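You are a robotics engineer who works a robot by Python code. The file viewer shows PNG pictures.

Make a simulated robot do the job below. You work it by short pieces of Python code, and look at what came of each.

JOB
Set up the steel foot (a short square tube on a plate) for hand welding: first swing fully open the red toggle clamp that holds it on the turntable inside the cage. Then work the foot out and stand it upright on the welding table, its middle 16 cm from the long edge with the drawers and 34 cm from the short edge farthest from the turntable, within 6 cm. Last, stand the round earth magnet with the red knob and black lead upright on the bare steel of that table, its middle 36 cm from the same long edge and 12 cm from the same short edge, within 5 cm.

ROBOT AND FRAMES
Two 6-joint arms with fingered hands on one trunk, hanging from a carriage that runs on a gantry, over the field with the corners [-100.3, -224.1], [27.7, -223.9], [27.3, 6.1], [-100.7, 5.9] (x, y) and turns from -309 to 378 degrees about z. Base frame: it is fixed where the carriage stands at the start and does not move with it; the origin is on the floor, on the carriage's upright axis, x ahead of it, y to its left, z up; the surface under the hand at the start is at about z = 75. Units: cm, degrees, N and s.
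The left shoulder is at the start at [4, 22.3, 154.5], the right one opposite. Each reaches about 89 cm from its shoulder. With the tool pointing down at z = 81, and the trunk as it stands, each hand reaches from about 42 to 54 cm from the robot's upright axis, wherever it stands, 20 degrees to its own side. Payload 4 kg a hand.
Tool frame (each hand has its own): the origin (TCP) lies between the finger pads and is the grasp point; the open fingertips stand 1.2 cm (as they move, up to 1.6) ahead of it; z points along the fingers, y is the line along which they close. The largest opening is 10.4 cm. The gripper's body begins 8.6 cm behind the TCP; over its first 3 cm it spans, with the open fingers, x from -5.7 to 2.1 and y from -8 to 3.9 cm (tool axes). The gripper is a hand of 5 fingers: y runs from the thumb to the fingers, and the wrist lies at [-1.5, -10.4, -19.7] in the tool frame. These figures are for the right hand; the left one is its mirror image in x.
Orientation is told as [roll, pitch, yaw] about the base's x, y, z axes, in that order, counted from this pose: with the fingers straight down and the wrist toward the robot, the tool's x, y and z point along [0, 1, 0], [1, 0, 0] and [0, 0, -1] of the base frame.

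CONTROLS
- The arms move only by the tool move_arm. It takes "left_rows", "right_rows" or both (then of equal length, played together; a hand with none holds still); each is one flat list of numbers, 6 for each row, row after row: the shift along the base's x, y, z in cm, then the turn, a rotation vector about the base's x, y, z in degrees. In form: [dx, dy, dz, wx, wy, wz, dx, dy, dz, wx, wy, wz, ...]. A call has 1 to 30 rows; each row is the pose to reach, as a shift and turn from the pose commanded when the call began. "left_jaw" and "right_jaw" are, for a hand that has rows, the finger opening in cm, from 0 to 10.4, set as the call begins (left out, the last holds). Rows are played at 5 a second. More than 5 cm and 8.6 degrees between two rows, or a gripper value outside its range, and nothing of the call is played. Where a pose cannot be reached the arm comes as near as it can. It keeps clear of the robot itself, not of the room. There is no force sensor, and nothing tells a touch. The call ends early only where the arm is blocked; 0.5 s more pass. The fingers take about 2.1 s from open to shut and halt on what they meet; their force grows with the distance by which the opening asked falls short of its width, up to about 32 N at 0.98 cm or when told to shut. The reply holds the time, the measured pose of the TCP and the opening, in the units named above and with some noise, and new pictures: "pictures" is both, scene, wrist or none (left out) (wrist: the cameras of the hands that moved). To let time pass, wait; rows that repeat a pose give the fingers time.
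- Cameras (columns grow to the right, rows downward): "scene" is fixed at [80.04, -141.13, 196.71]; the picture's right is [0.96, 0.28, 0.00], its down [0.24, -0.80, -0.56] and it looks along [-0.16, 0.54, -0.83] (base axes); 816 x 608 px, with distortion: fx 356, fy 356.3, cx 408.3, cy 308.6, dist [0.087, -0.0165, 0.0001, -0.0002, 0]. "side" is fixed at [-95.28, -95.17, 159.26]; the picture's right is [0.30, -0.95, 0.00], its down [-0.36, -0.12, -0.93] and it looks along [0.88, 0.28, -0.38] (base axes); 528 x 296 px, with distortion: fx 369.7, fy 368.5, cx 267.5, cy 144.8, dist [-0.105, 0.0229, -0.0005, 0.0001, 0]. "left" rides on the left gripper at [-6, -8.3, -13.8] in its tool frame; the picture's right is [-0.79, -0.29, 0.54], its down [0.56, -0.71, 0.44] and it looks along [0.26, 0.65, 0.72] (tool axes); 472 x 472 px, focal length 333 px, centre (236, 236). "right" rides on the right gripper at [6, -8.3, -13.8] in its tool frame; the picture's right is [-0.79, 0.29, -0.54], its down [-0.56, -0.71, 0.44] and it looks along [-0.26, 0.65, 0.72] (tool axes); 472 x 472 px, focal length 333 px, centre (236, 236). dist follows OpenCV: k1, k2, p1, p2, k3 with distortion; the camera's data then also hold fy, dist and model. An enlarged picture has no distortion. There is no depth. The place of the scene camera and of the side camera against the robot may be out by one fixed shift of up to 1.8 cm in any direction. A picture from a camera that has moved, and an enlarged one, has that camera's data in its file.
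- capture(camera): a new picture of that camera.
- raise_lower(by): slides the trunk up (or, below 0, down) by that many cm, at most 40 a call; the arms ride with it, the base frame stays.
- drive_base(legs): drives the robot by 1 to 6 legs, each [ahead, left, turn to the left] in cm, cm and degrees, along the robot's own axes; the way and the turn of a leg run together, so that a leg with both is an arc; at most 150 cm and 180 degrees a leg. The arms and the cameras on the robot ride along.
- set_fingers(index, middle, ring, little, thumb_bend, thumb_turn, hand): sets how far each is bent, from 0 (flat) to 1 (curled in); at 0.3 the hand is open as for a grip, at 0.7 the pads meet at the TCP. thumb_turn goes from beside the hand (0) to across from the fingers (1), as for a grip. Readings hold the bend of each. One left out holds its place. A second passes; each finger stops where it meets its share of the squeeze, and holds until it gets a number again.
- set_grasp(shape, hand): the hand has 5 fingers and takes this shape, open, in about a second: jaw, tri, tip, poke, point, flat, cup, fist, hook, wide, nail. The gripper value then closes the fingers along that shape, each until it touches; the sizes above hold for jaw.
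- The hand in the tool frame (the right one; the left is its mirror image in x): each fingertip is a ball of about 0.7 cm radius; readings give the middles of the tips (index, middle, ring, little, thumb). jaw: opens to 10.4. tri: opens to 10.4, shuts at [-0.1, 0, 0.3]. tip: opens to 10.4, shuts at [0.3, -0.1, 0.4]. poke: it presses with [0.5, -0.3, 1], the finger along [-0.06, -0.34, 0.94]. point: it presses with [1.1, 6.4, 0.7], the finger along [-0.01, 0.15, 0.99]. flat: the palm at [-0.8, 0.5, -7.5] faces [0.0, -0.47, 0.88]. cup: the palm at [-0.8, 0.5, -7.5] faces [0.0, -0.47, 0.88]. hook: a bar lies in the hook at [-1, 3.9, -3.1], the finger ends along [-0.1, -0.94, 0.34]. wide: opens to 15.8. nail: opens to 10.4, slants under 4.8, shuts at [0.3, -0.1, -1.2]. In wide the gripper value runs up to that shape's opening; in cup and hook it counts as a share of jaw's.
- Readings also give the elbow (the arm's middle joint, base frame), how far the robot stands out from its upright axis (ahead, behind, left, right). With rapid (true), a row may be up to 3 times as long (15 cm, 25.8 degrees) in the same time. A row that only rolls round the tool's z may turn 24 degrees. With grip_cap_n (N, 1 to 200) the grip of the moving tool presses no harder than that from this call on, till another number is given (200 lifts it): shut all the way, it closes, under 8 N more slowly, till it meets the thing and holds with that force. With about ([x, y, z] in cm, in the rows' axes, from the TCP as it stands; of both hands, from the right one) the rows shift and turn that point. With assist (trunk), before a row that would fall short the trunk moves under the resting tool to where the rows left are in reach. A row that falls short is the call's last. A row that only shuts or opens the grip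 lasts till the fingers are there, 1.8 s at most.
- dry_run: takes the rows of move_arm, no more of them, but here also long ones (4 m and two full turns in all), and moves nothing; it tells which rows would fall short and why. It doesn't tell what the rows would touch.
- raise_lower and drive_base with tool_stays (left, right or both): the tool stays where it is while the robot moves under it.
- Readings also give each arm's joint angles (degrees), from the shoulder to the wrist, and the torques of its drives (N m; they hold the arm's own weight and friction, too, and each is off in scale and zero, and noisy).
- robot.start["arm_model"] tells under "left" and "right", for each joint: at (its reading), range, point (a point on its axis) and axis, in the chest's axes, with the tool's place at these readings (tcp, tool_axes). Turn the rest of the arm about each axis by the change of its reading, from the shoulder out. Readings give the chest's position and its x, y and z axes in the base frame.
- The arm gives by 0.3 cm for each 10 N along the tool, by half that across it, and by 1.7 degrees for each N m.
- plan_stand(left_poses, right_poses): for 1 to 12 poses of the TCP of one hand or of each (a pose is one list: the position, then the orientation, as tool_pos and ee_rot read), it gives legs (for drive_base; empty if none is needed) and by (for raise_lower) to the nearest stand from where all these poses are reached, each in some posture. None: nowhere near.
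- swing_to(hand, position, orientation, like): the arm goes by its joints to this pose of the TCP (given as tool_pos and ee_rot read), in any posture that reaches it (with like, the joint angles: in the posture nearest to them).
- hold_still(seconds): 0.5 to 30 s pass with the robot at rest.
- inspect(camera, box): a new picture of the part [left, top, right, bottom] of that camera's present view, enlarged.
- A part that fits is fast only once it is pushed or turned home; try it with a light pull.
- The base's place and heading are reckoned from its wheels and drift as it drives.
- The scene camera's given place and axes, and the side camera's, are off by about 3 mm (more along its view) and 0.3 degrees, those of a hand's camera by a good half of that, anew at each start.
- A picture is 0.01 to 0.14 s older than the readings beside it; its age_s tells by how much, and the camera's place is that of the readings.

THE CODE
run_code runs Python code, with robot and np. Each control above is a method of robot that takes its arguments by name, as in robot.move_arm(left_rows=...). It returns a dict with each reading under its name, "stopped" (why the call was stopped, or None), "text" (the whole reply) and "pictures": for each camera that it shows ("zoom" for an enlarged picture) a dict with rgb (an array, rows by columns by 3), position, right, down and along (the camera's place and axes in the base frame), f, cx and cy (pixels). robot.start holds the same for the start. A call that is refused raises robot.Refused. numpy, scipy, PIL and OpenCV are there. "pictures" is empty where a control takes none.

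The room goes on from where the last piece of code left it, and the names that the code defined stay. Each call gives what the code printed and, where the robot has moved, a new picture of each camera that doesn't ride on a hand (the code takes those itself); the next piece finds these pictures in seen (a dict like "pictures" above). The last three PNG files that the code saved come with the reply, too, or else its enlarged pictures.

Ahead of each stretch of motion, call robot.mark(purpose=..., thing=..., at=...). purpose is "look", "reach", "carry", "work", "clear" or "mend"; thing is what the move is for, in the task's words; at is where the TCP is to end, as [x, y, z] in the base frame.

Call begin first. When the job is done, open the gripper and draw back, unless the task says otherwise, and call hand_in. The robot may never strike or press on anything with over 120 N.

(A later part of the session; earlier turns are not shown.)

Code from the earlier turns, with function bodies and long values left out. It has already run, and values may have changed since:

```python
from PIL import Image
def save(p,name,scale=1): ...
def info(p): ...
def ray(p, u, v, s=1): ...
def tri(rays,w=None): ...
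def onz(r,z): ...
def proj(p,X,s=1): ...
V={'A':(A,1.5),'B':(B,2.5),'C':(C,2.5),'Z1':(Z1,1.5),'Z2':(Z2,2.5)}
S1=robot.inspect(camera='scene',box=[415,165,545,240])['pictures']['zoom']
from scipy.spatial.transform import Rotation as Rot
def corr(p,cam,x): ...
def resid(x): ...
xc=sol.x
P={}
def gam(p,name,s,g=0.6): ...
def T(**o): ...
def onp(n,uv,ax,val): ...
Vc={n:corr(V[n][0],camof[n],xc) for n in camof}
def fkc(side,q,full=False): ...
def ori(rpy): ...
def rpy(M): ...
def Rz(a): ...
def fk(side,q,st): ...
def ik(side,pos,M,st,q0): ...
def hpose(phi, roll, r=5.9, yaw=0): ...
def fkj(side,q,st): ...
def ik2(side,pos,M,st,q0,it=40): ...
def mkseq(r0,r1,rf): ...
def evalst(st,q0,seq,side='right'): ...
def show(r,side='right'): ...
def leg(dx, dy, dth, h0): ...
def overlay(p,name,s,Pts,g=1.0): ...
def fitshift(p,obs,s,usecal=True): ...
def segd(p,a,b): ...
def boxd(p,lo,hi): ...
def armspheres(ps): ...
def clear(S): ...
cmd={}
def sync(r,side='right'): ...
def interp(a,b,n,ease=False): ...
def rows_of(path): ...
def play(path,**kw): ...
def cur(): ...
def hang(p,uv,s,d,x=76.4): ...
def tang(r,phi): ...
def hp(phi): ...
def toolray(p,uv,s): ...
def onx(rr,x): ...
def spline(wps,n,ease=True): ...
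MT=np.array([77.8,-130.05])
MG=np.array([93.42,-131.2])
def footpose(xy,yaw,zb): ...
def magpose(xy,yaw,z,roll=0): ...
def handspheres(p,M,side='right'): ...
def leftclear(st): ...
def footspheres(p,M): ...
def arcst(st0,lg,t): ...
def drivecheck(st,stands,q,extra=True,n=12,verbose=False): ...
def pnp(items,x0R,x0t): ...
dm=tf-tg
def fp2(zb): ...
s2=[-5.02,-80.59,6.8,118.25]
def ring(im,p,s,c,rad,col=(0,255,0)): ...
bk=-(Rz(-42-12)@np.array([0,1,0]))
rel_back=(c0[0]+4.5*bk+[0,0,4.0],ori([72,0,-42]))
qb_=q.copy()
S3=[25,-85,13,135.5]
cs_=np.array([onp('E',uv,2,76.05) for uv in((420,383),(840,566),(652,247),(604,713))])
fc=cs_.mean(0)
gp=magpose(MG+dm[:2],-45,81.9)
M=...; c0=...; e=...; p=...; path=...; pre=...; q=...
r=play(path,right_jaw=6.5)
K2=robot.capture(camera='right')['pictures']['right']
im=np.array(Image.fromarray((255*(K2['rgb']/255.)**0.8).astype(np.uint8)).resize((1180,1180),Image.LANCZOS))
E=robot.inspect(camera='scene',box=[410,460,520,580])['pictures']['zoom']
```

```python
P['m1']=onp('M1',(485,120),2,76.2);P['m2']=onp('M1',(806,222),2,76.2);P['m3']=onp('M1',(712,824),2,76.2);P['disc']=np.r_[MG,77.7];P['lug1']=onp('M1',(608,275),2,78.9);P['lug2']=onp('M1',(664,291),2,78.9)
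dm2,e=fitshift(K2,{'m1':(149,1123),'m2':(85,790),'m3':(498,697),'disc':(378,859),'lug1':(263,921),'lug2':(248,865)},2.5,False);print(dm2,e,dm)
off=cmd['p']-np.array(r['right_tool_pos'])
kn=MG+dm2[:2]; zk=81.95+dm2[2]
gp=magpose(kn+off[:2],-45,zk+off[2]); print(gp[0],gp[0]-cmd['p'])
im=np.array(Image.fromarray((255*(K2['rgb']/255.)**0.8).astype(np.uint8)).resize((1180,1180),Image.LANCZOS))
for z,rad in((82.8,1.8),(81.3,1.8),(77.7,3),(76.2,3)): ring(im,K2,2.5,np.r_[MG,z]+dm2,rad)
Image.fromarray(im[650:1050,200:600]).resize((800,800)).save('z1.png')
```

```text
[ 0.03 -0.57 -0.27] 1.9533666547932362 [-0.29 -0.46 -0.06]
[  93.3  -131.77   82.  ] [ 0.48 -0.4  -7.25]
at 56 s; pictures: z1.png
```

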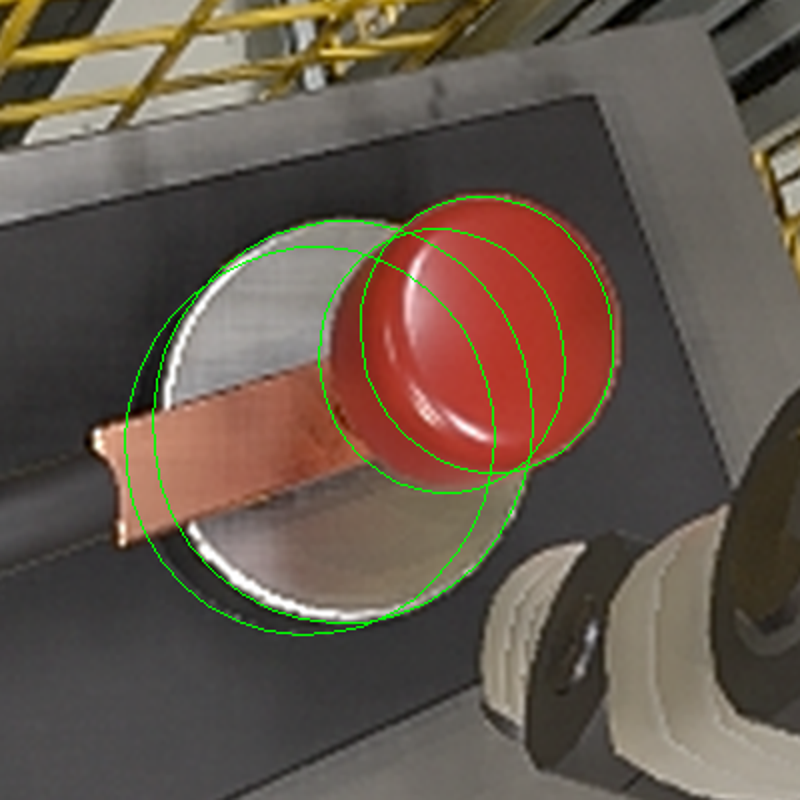

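```python
gp=(gp[0]+[0,-0.08,0.05],gp[1]); c0=cur()
path=spline([c0,(gp[0]+[-0.05,0.05,3.0],gp[1]),gp],6)
robot.mark(purpose='reach',thing='earth magnet',at=[float(v) for v in gp[0]])
r=play(path)
if not r['stopped'] and np.linalg.norm(np.array(r['right_tool_pos'])-cmd['p'])<0.6:
    r=play([cur()],right_jaw=0); print(r['right_fingertips'],r['right_bend'])
K3=robot.capture(camera='right')['pictures']['right']; gam(K3,'r.png',2.5,0.8)
F=robot.inspect(camera='side',box=[420,135,475,180])['pictures']['zoom']; gam(F,'z2.png',2.2,0.8)
```

```text
stopped None t 58.1 pos [93.41, -131.77, 82.03] rot [0.2, 0.0, -45.1] open 6.53
 q [33.5, 24.4, 0.0, 34.7, -9.4, -45.2, 54.1] tq [21.66, 9.4, 0.86, 9.03, -1.2, 0.39, 0.01] elbow [56.48, -114.97, 111.14] base [25.05, -84.96, 13.4] chest [25.04, -84.84, 135.43]
 err [ 0.11  0.08 -0.02] [ 0.14 -0.14 -0.1 ]
stopped None t 60.4 pos [93.42, -131.76, 82.06] rot [0.3, -0.2, -45.1] open 2.43
 q [33.4, 24.4, 0.0, 34.8, -9.6, -45.2, 54.3] tq [21.29, 9.37, 0.73, 9.53, -1.15, 0.23, -0.05] elbow [56.73, -114.83, 111.09] base [25.05, -84.96, 13.4] chest [25.04, -84.83, 135.43]
 err [0.12 0.09 0.01] [ 0.07 -0.35 -0.1 ]
[[0.71, 2.22, 0.32], [-0.98, 2.19, 0.35], [-2.69, 1.52, 0.02], [-4.61, 1.62, -1.21], [-0.08, -2.0, 0.12]] [0.58, 0.58, 0.64, 0.64, 0.59, 1.0]
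at 60 s; pictures: scene, side, r.png, z2.png
```

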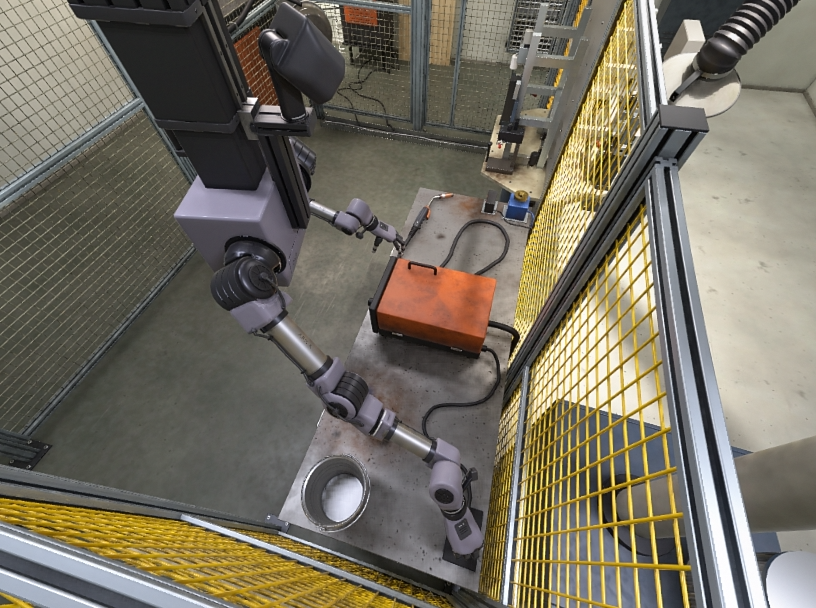

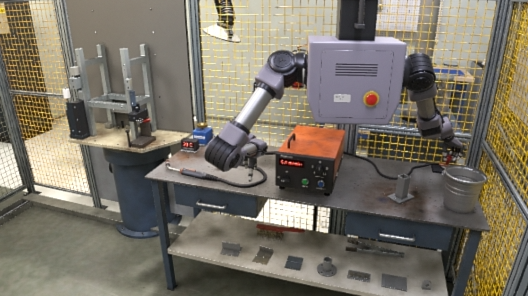

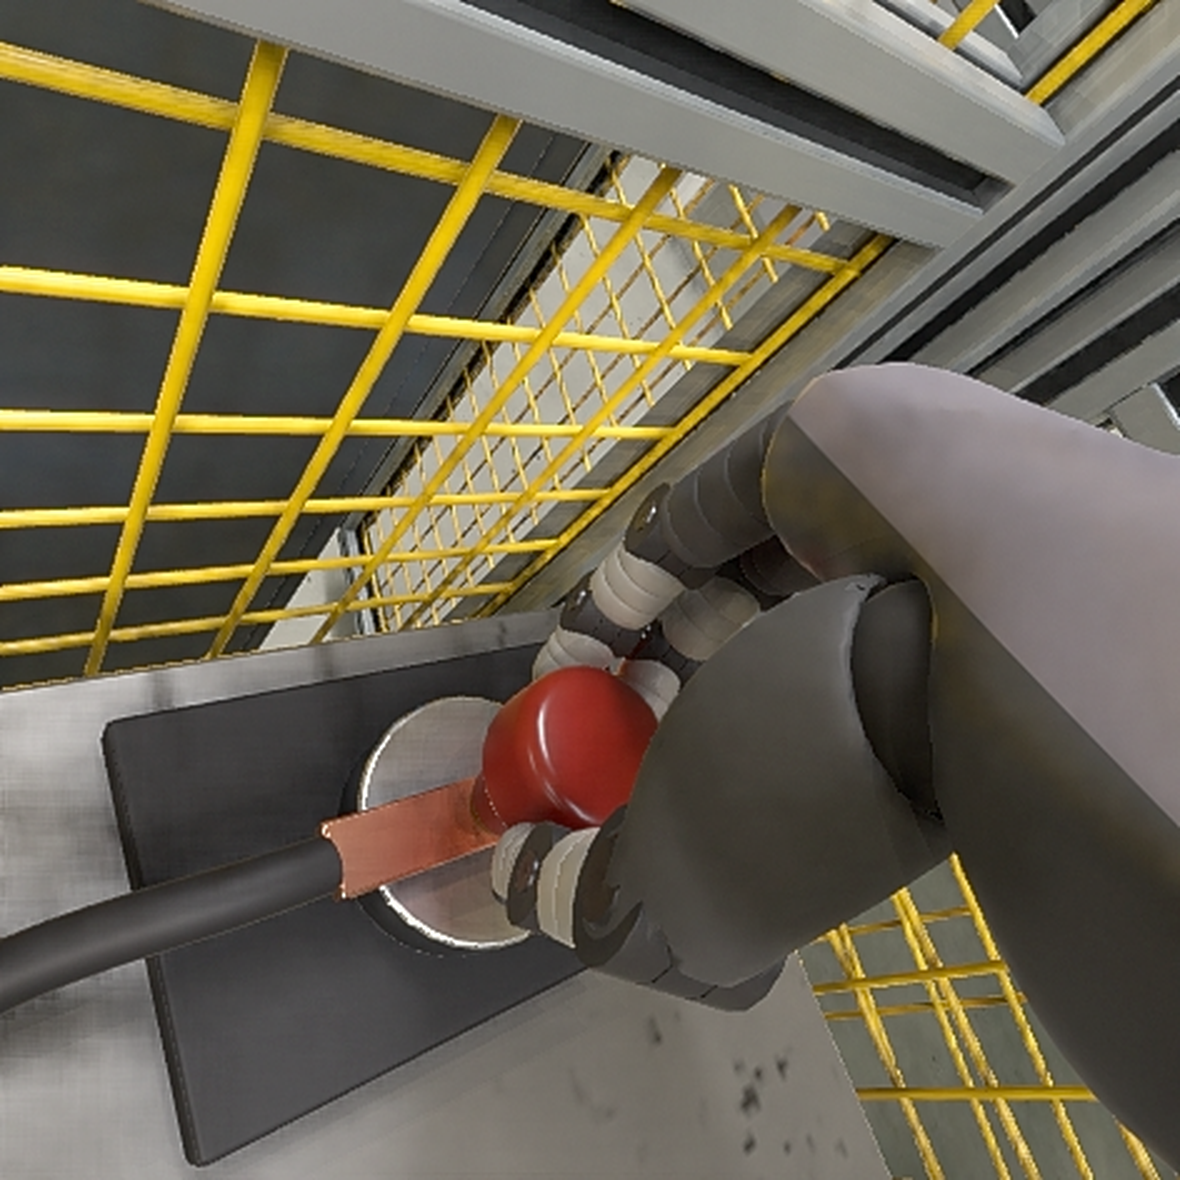

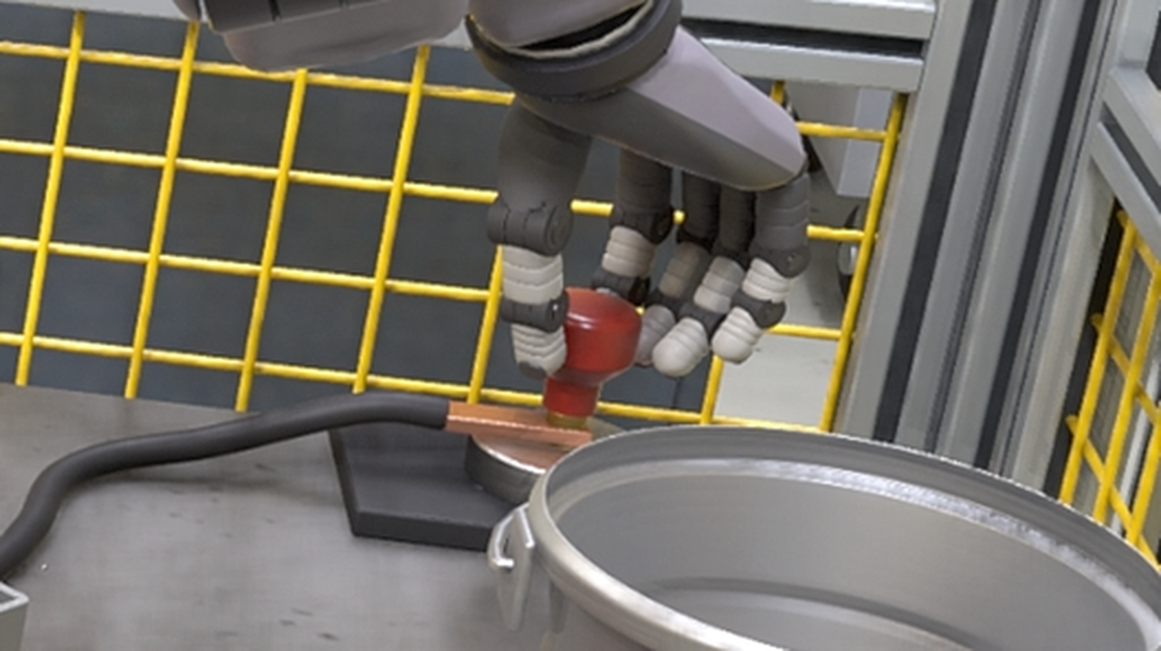

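```python
g0=cur(); MT=np.array([41.76+36,-142.0+12]); dxy=np.r_[MT-MG,0]
hov=(g0[0]+dxy+[0,0,2.3],g0[1])
path=[(g0[0]+[0,0,z],g0[1]) for z in(0.3,0.9,1.8)]+spline([(g0[0]+[0,0,1.8],g0[1]),(g0[0]+0.12*dxy+[0,0,3.6],g0[1]),(g0[0]+0.5*dxy+[0,0,4.2],g0[1]),(g0[0]+0.9*dxy+[0,0,3.3],g0[1]),hov],10,'out')
robot.mark(purpose='carry',thing='earth magnet',at=[float(v) for v in g0[0]+dxy+[0,0,-1]])
r=play(path); print(r['right_fingertips'],r['right_bend'])
K4=robot.capture(camera='right')['pictures']['right']; gam(K4,'r.png',2.5,0.8)
F=robot.inspect(camera='side',box=[415,140,470,185])['pictures']['zoom']; gam(F,'z2.png',2.2,0.8)
```

```text
stopped None t 63.3 pos [77.53, -130.46, 84.32] rot [0.3, -0.2, -45.3] open 2.39
 q [-7.7, 34.4, 0.0, 90.6, -0.2, -65.7, 68.7] tq [11.25, 13.58, 1.07, 10.17, -1.7, 0.38, -0.18] elbow [37.29, -124.88, 106.8] base [25.05, -84.96, 13.4] chest [25.01, -84.81, 135.43]
 err [-0.11  0.19 -0.03] [ 0.07 -0.35 -0.3 ]
[[0.73, 2.16, 0.42], [-0.99, 2.08, 0.29], [-2.69, 1.52, 0.02], [-4.55, 1.48, -1.23], [0.26, -2.03, 0.19]] [0.58, 0.59, 0.64, 0.65, 0.59, 1.0]
at 63 s; pictures: scene, side, r.png, z2.png
```

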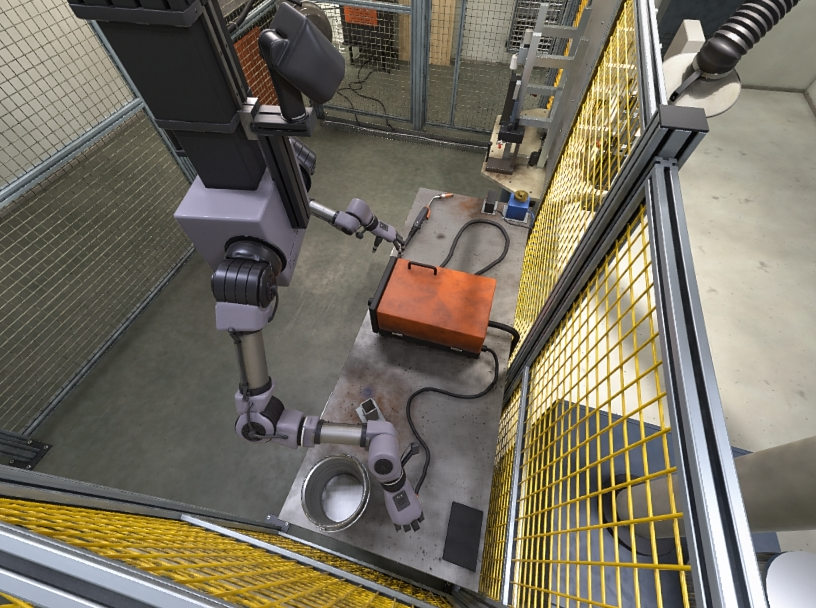

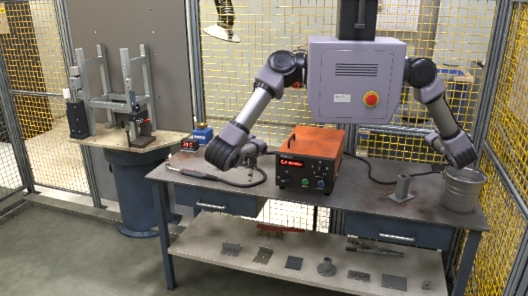

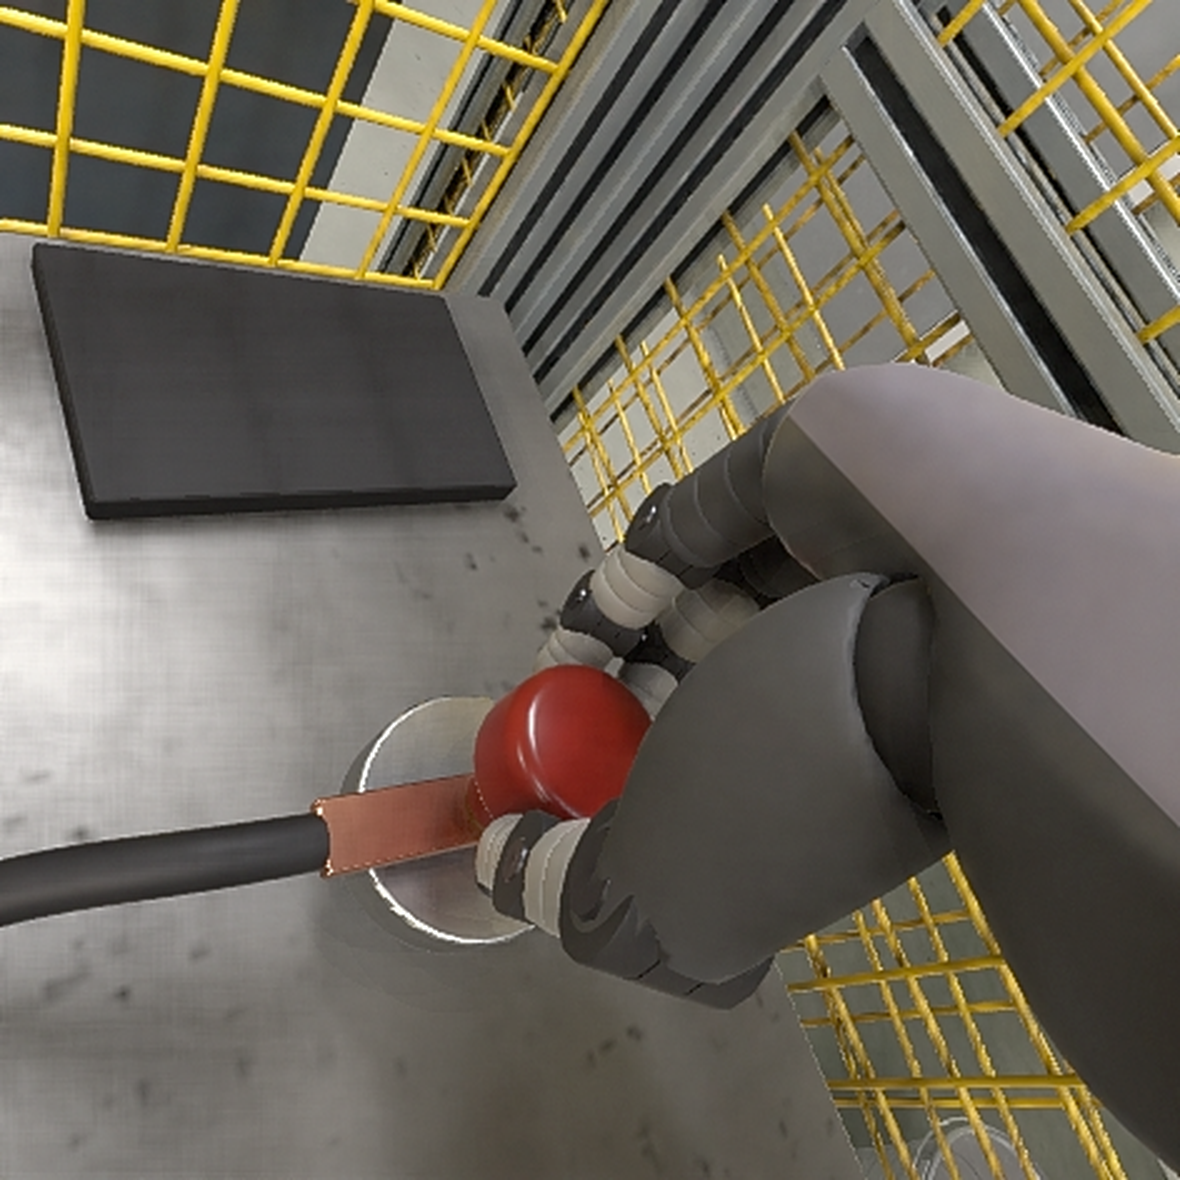

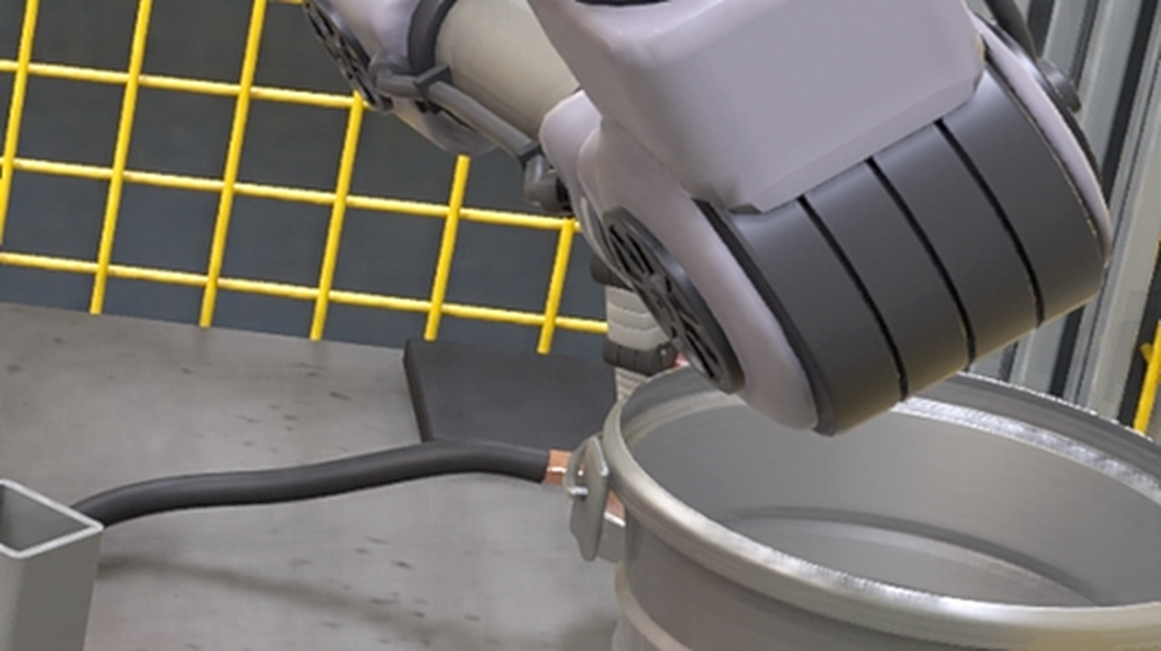

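```python
base_=g0[0]+dxy+[0.15,-0.1,0]
r=play([(base_+[0,0,z],g0[1]) for z in(1.5,0.6,-0.1,-0.55,-0.85,-1.05)]); print(r['right_fingertips'],r['right_bend'])
K5=robot.capture(camera='right')['pictures']['right']; gam(K5,'r.png',2.5,0.8)
```

```text
stopped None t 65.0 pos [77.99, -130.6, 81.06] rot [0.3, 0.0, -45.0] open 2.36
 q [-5.6, 31.2, 0.0, 83.5, -2.7, -60.2, 67.6] tq [9.18, 12.36, 0.86, 9.34, -1.28, 0.18, -0.2] elbow [38.13, -123.37, 105.97] base [25.05, -84.96, 13.4] chest [25.05, -84.82, 135.44]
 err [0.2  0.15 0.06] [ 0.21 -0.21  0.  ]
[[0.73, 2.24, 0.51], [-0.95, 2.2, 0.35], [-2.69, 1.52, 0.02], [-4.55, 1.48, -1.23], [0.08, -1.95, 0.22]] [0.58, 0.59, 0.64, 0.65, 0.59, 1.0]
at 65 s; pictures: scene, side, r.png
```

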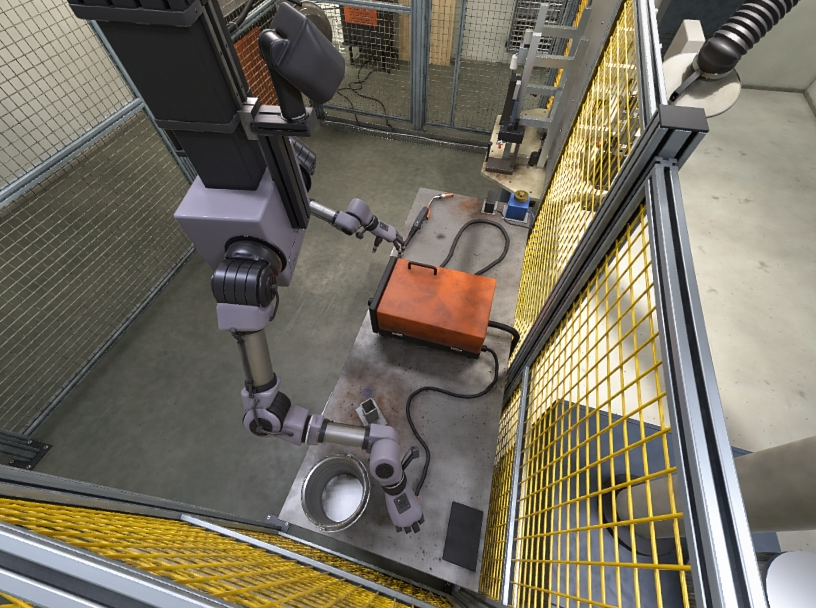

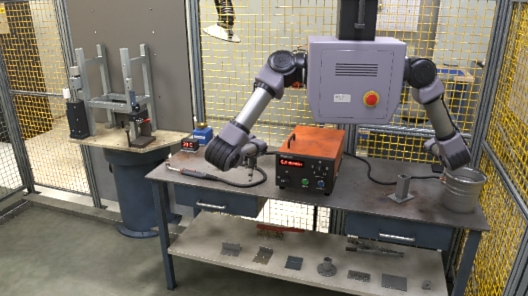

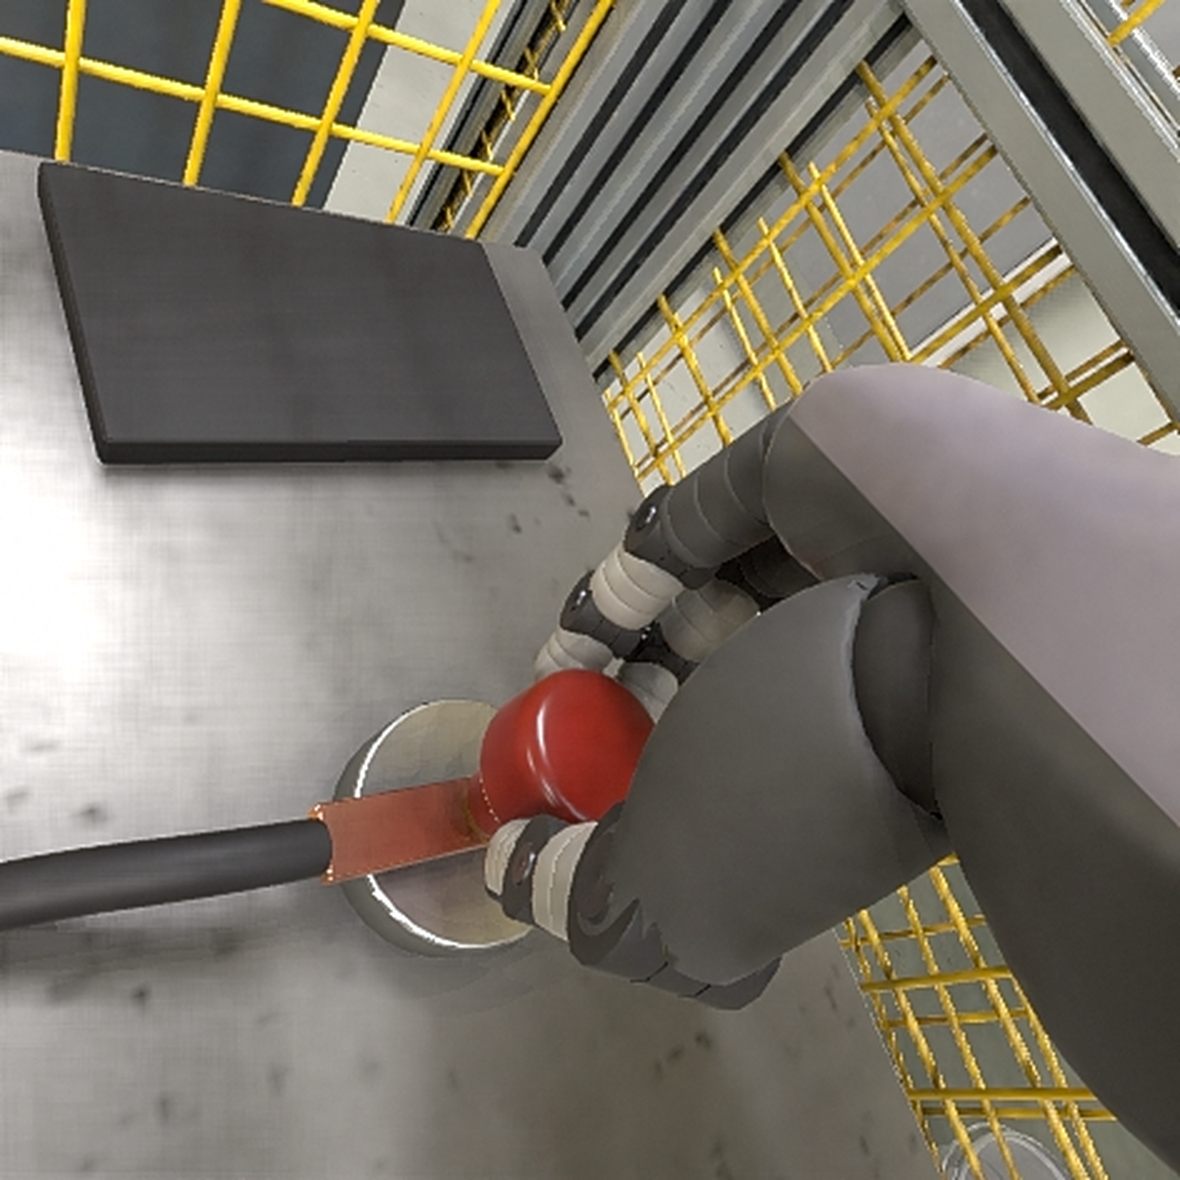

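```python
c0=cur(); endp=(np.array([77.,-114.,101.]),ori([12,0,-38]))
path=[c0,c0]+spline([c0,(c0[0]+[0,0.1,4.5],c0[1]),(c0[0]+[-0.3,5,13],ori([4,0,-43])),endp],10)
st=[25.03,-84.83,13.4,135.43];q=np.array(r['right_joint angles']);cl=[]
for p,M in path:
    q,e,m,sv=ik2('right',p,M,st,q); cl.append((clear(armspheres(fk('right',q,st)[2])),round(m),round(sv,1),round(e,2)))
print(min(cl),min(c[1] for c in cl),min(c[2] for c in cl),max(c[3] for c in cl))
robot.mark(purpose='clear',thing='earth magnet',at=[float(v) for v in endp[0]])
r=play(path,right_jaw=8.0)
E=robot.inspect(camera='scene',box=[270,380,530,600])['pictures']['zoom']; save(E,'z1.png',1.5)
F=robot.inspect(camera='side',box=[370,130,500,230])['pictures']['zoom']; save(F,'z2.png',2.5)
G=robot.inspect(camera='scene',box=[480,115,540,180])['pictures']['zoom']; save(G,'z3.png',1.5)
```

```text
((11.377965989606025, 'endfence'), 33, 7.7, 0.0) 18 6.6 0.0
stopped None t 69.3 pos [76.97, -114.16, 100.76] rot [12.0, 0.1, -38.0] open 7.92
 q [-2.0, 24.4, 0.0, 126.0, -1.0, -93.8, 62.5] tq [10.88, 6.52, 0.93, 8.27, -1.23, 0.34, -0.12] elbow [38.92, -119.12, 103.97] base [25.05, -84.96, 13.4] chest [25.05, -84.83, 135.43]
 err [-0.03 -0.16 -0.24] [ 0.06  0.08 -0.  ]
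at 69 s; pictures: scene, side, z1.png, z2.png, z3.png
```

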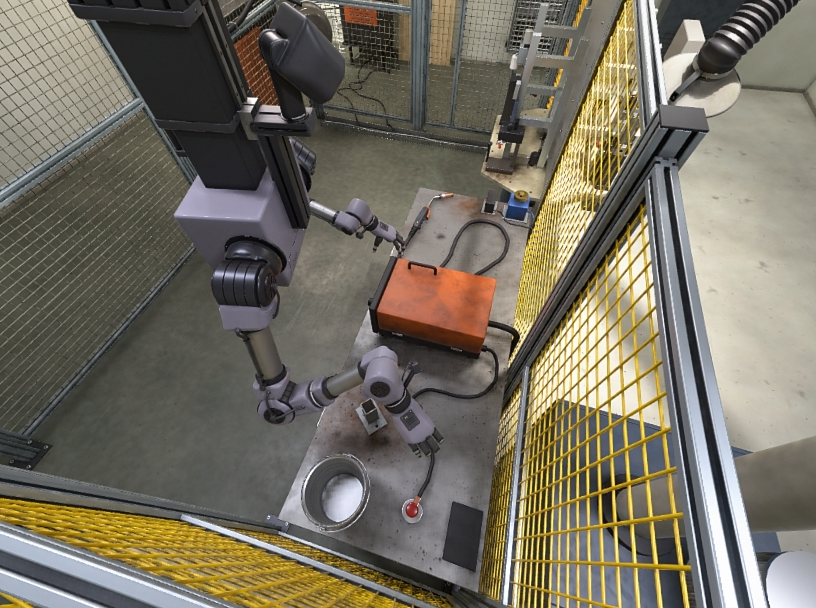

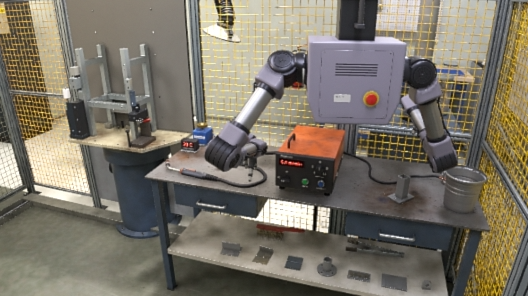

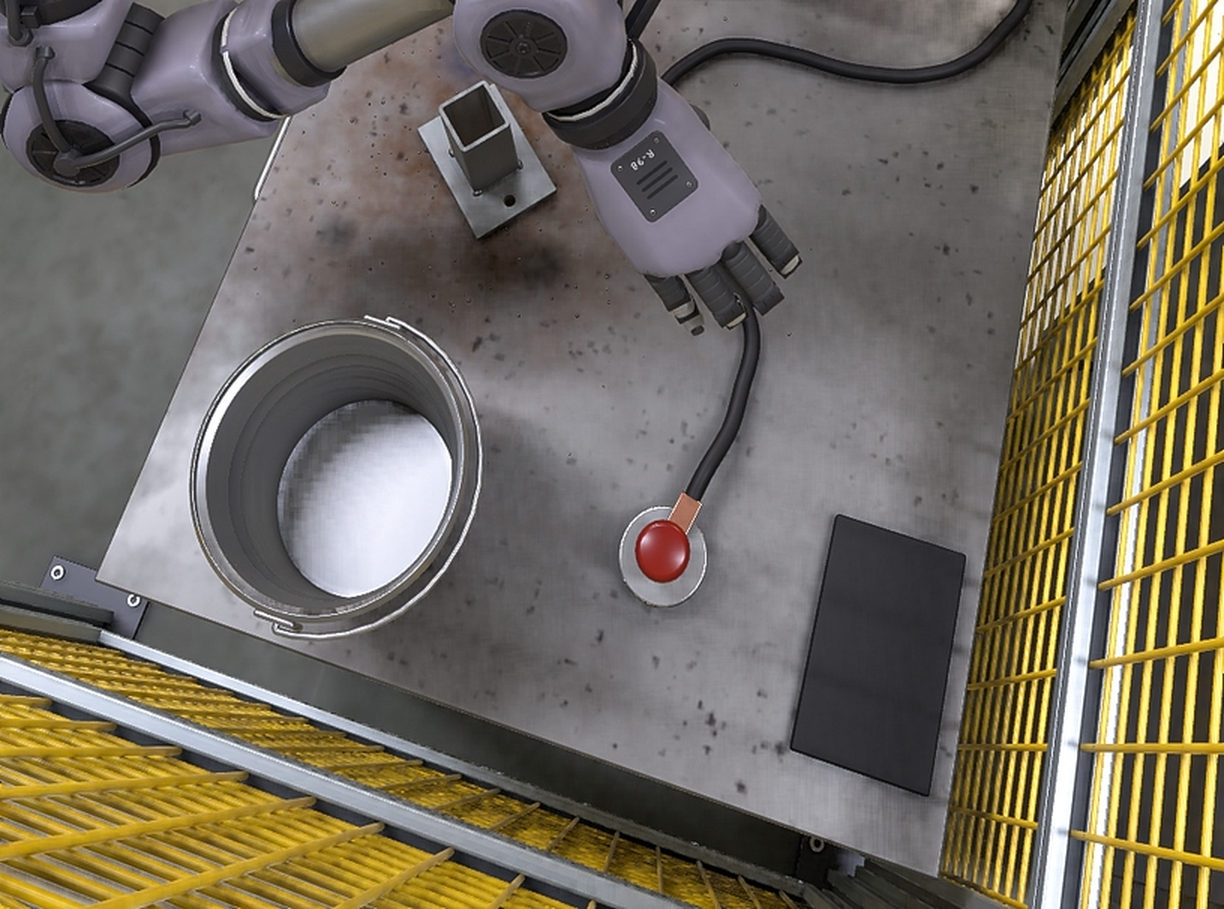

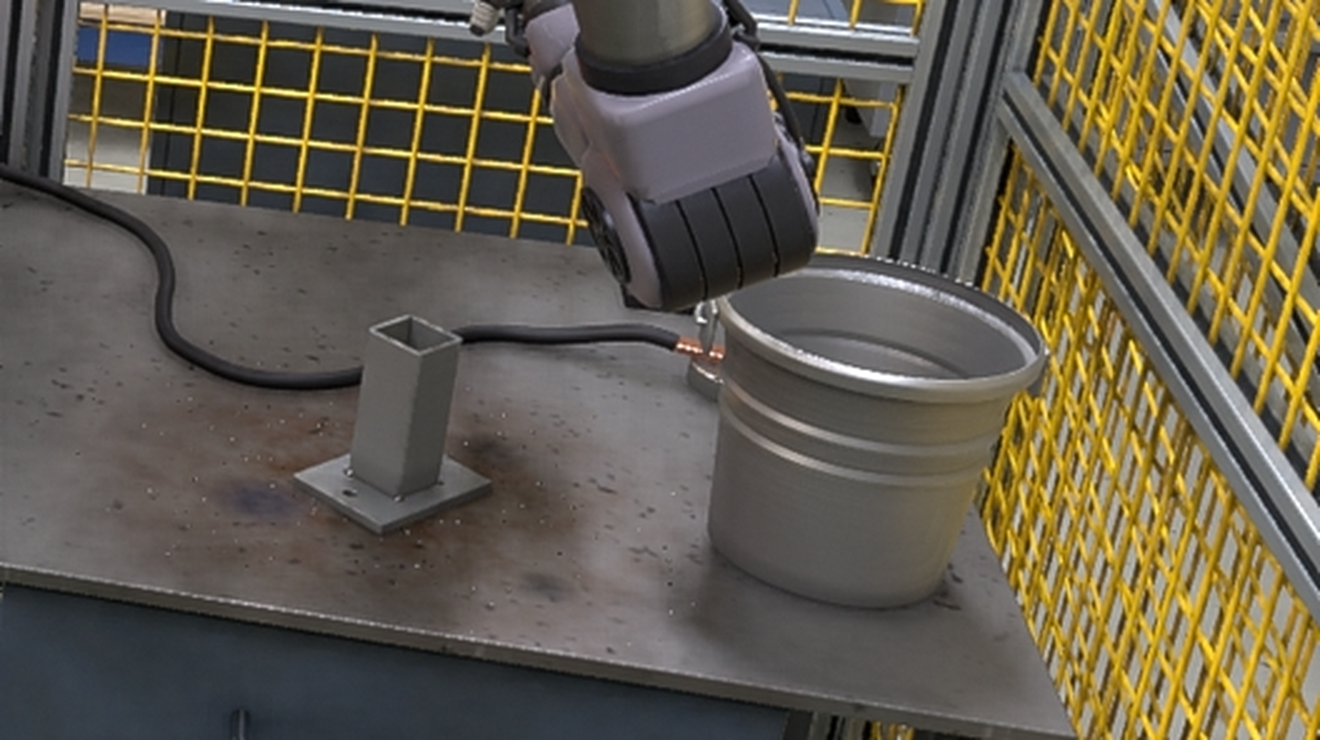

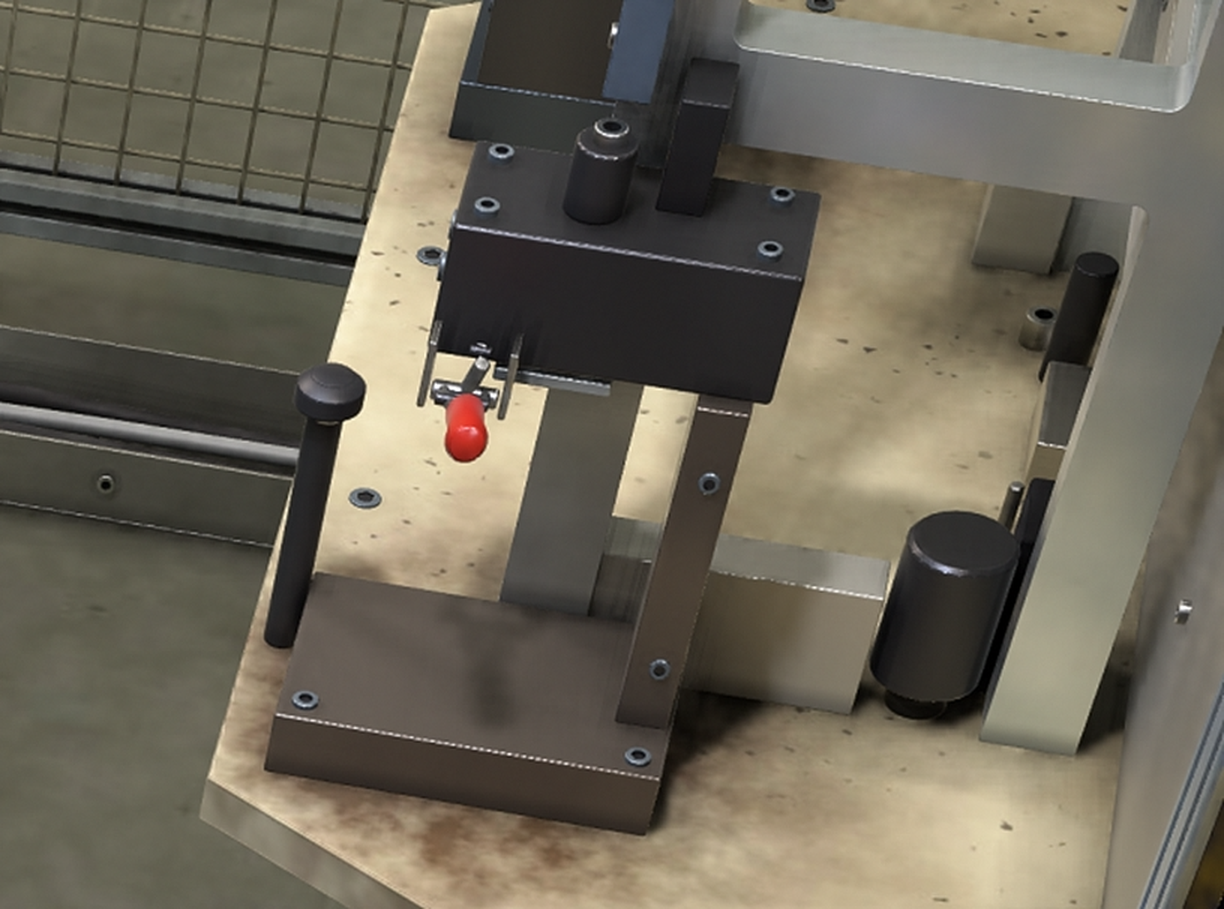

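```python
V['E']=(E,1.5);Vc['E']=corr(E,'scene',xc);V['G']=(G,1.5);Vc['G']=corr(G,'scene',xc)
c00=onp('E',(96,579),2,75.25); c10=onp('E',(937,877),2,75.25); c01=onp('E',(343,0),2,75.25)
def edges(p):
    u=(c01-c00)[:2];u/=np.linalg.norm(u); w=(c10-c00)[:2];w/=np.linalg.norm(w); d=(p-c00)[:2]
    return round(abs(u[0]*d[1]-u[1]*d[0]),1),round(abs(w[0]*d[1]-w[1]*d[0]),1)
disc=onp('E',(663,555),2,76.75); knob=onp('E',(663,550),2,82.3); print('magnet',disc,knob,edges(disc))
ft=(onp('E',(418,128),2,76.05)+onp('E',(556,188),2,76.05))/2; ftop=onp('E',(475,117),2,86.05); print('foot',ft,ftop,edges(ft))
X=onp('G',(465,445),0,76.4)-[76,38.1,89.4];print('handle',np.degrees(np.arctan2(-X[1],X[2])))
S1b=robot.inspect(camera='scene',box=[415,165,545,240])['pictures']['zoom']
Image.fromarray(np.vstack([S1['rgb'],S1b['rgb']])).save('z1.png')
```

```text
magnet [  78.23 -130.05   76.75] [  78.26 -130.26   82.3 ] (36.4, 11.9)
foot [  57.65 -107.95   76.05] [  57.8  -108.11   86.05] (15.9, 34.1)
handle 73.41002227256043
at 69 s; pictures: z1.png
```

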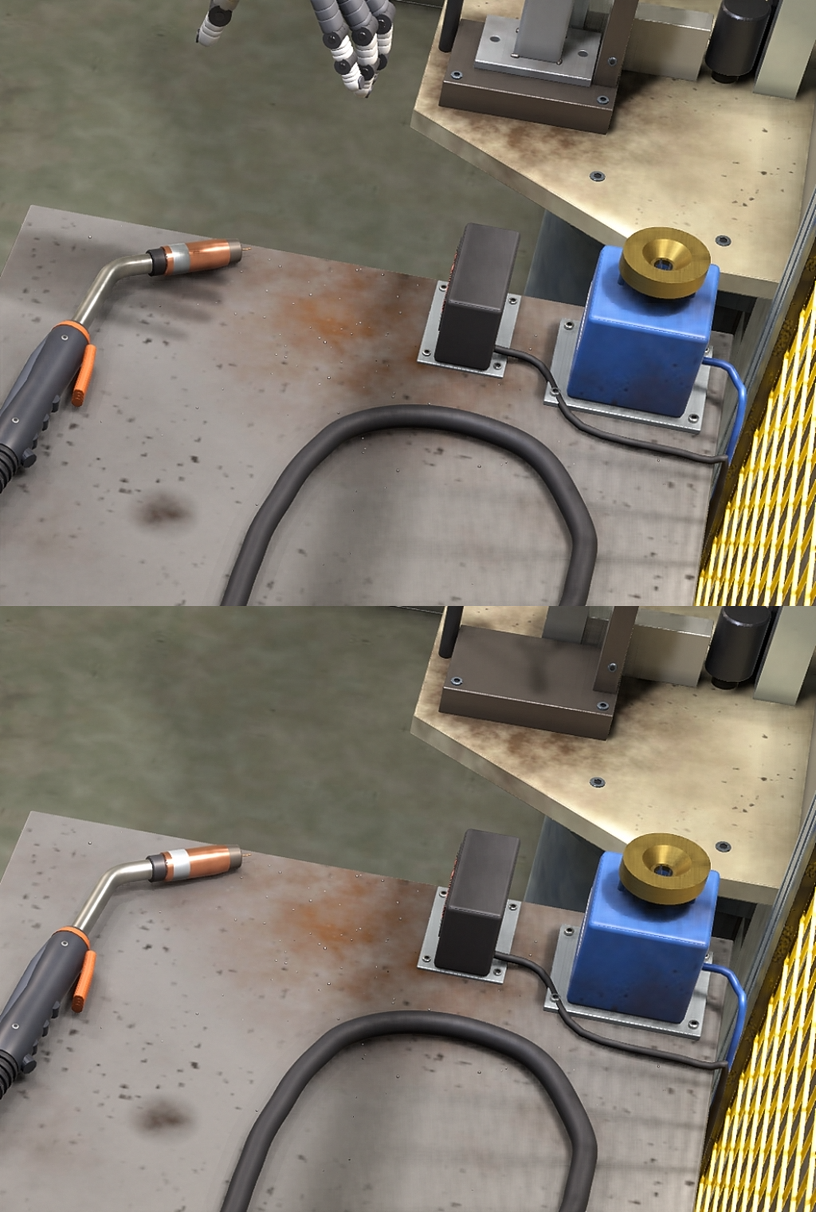

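Request:
hand_in()

```text
Handed in.
```

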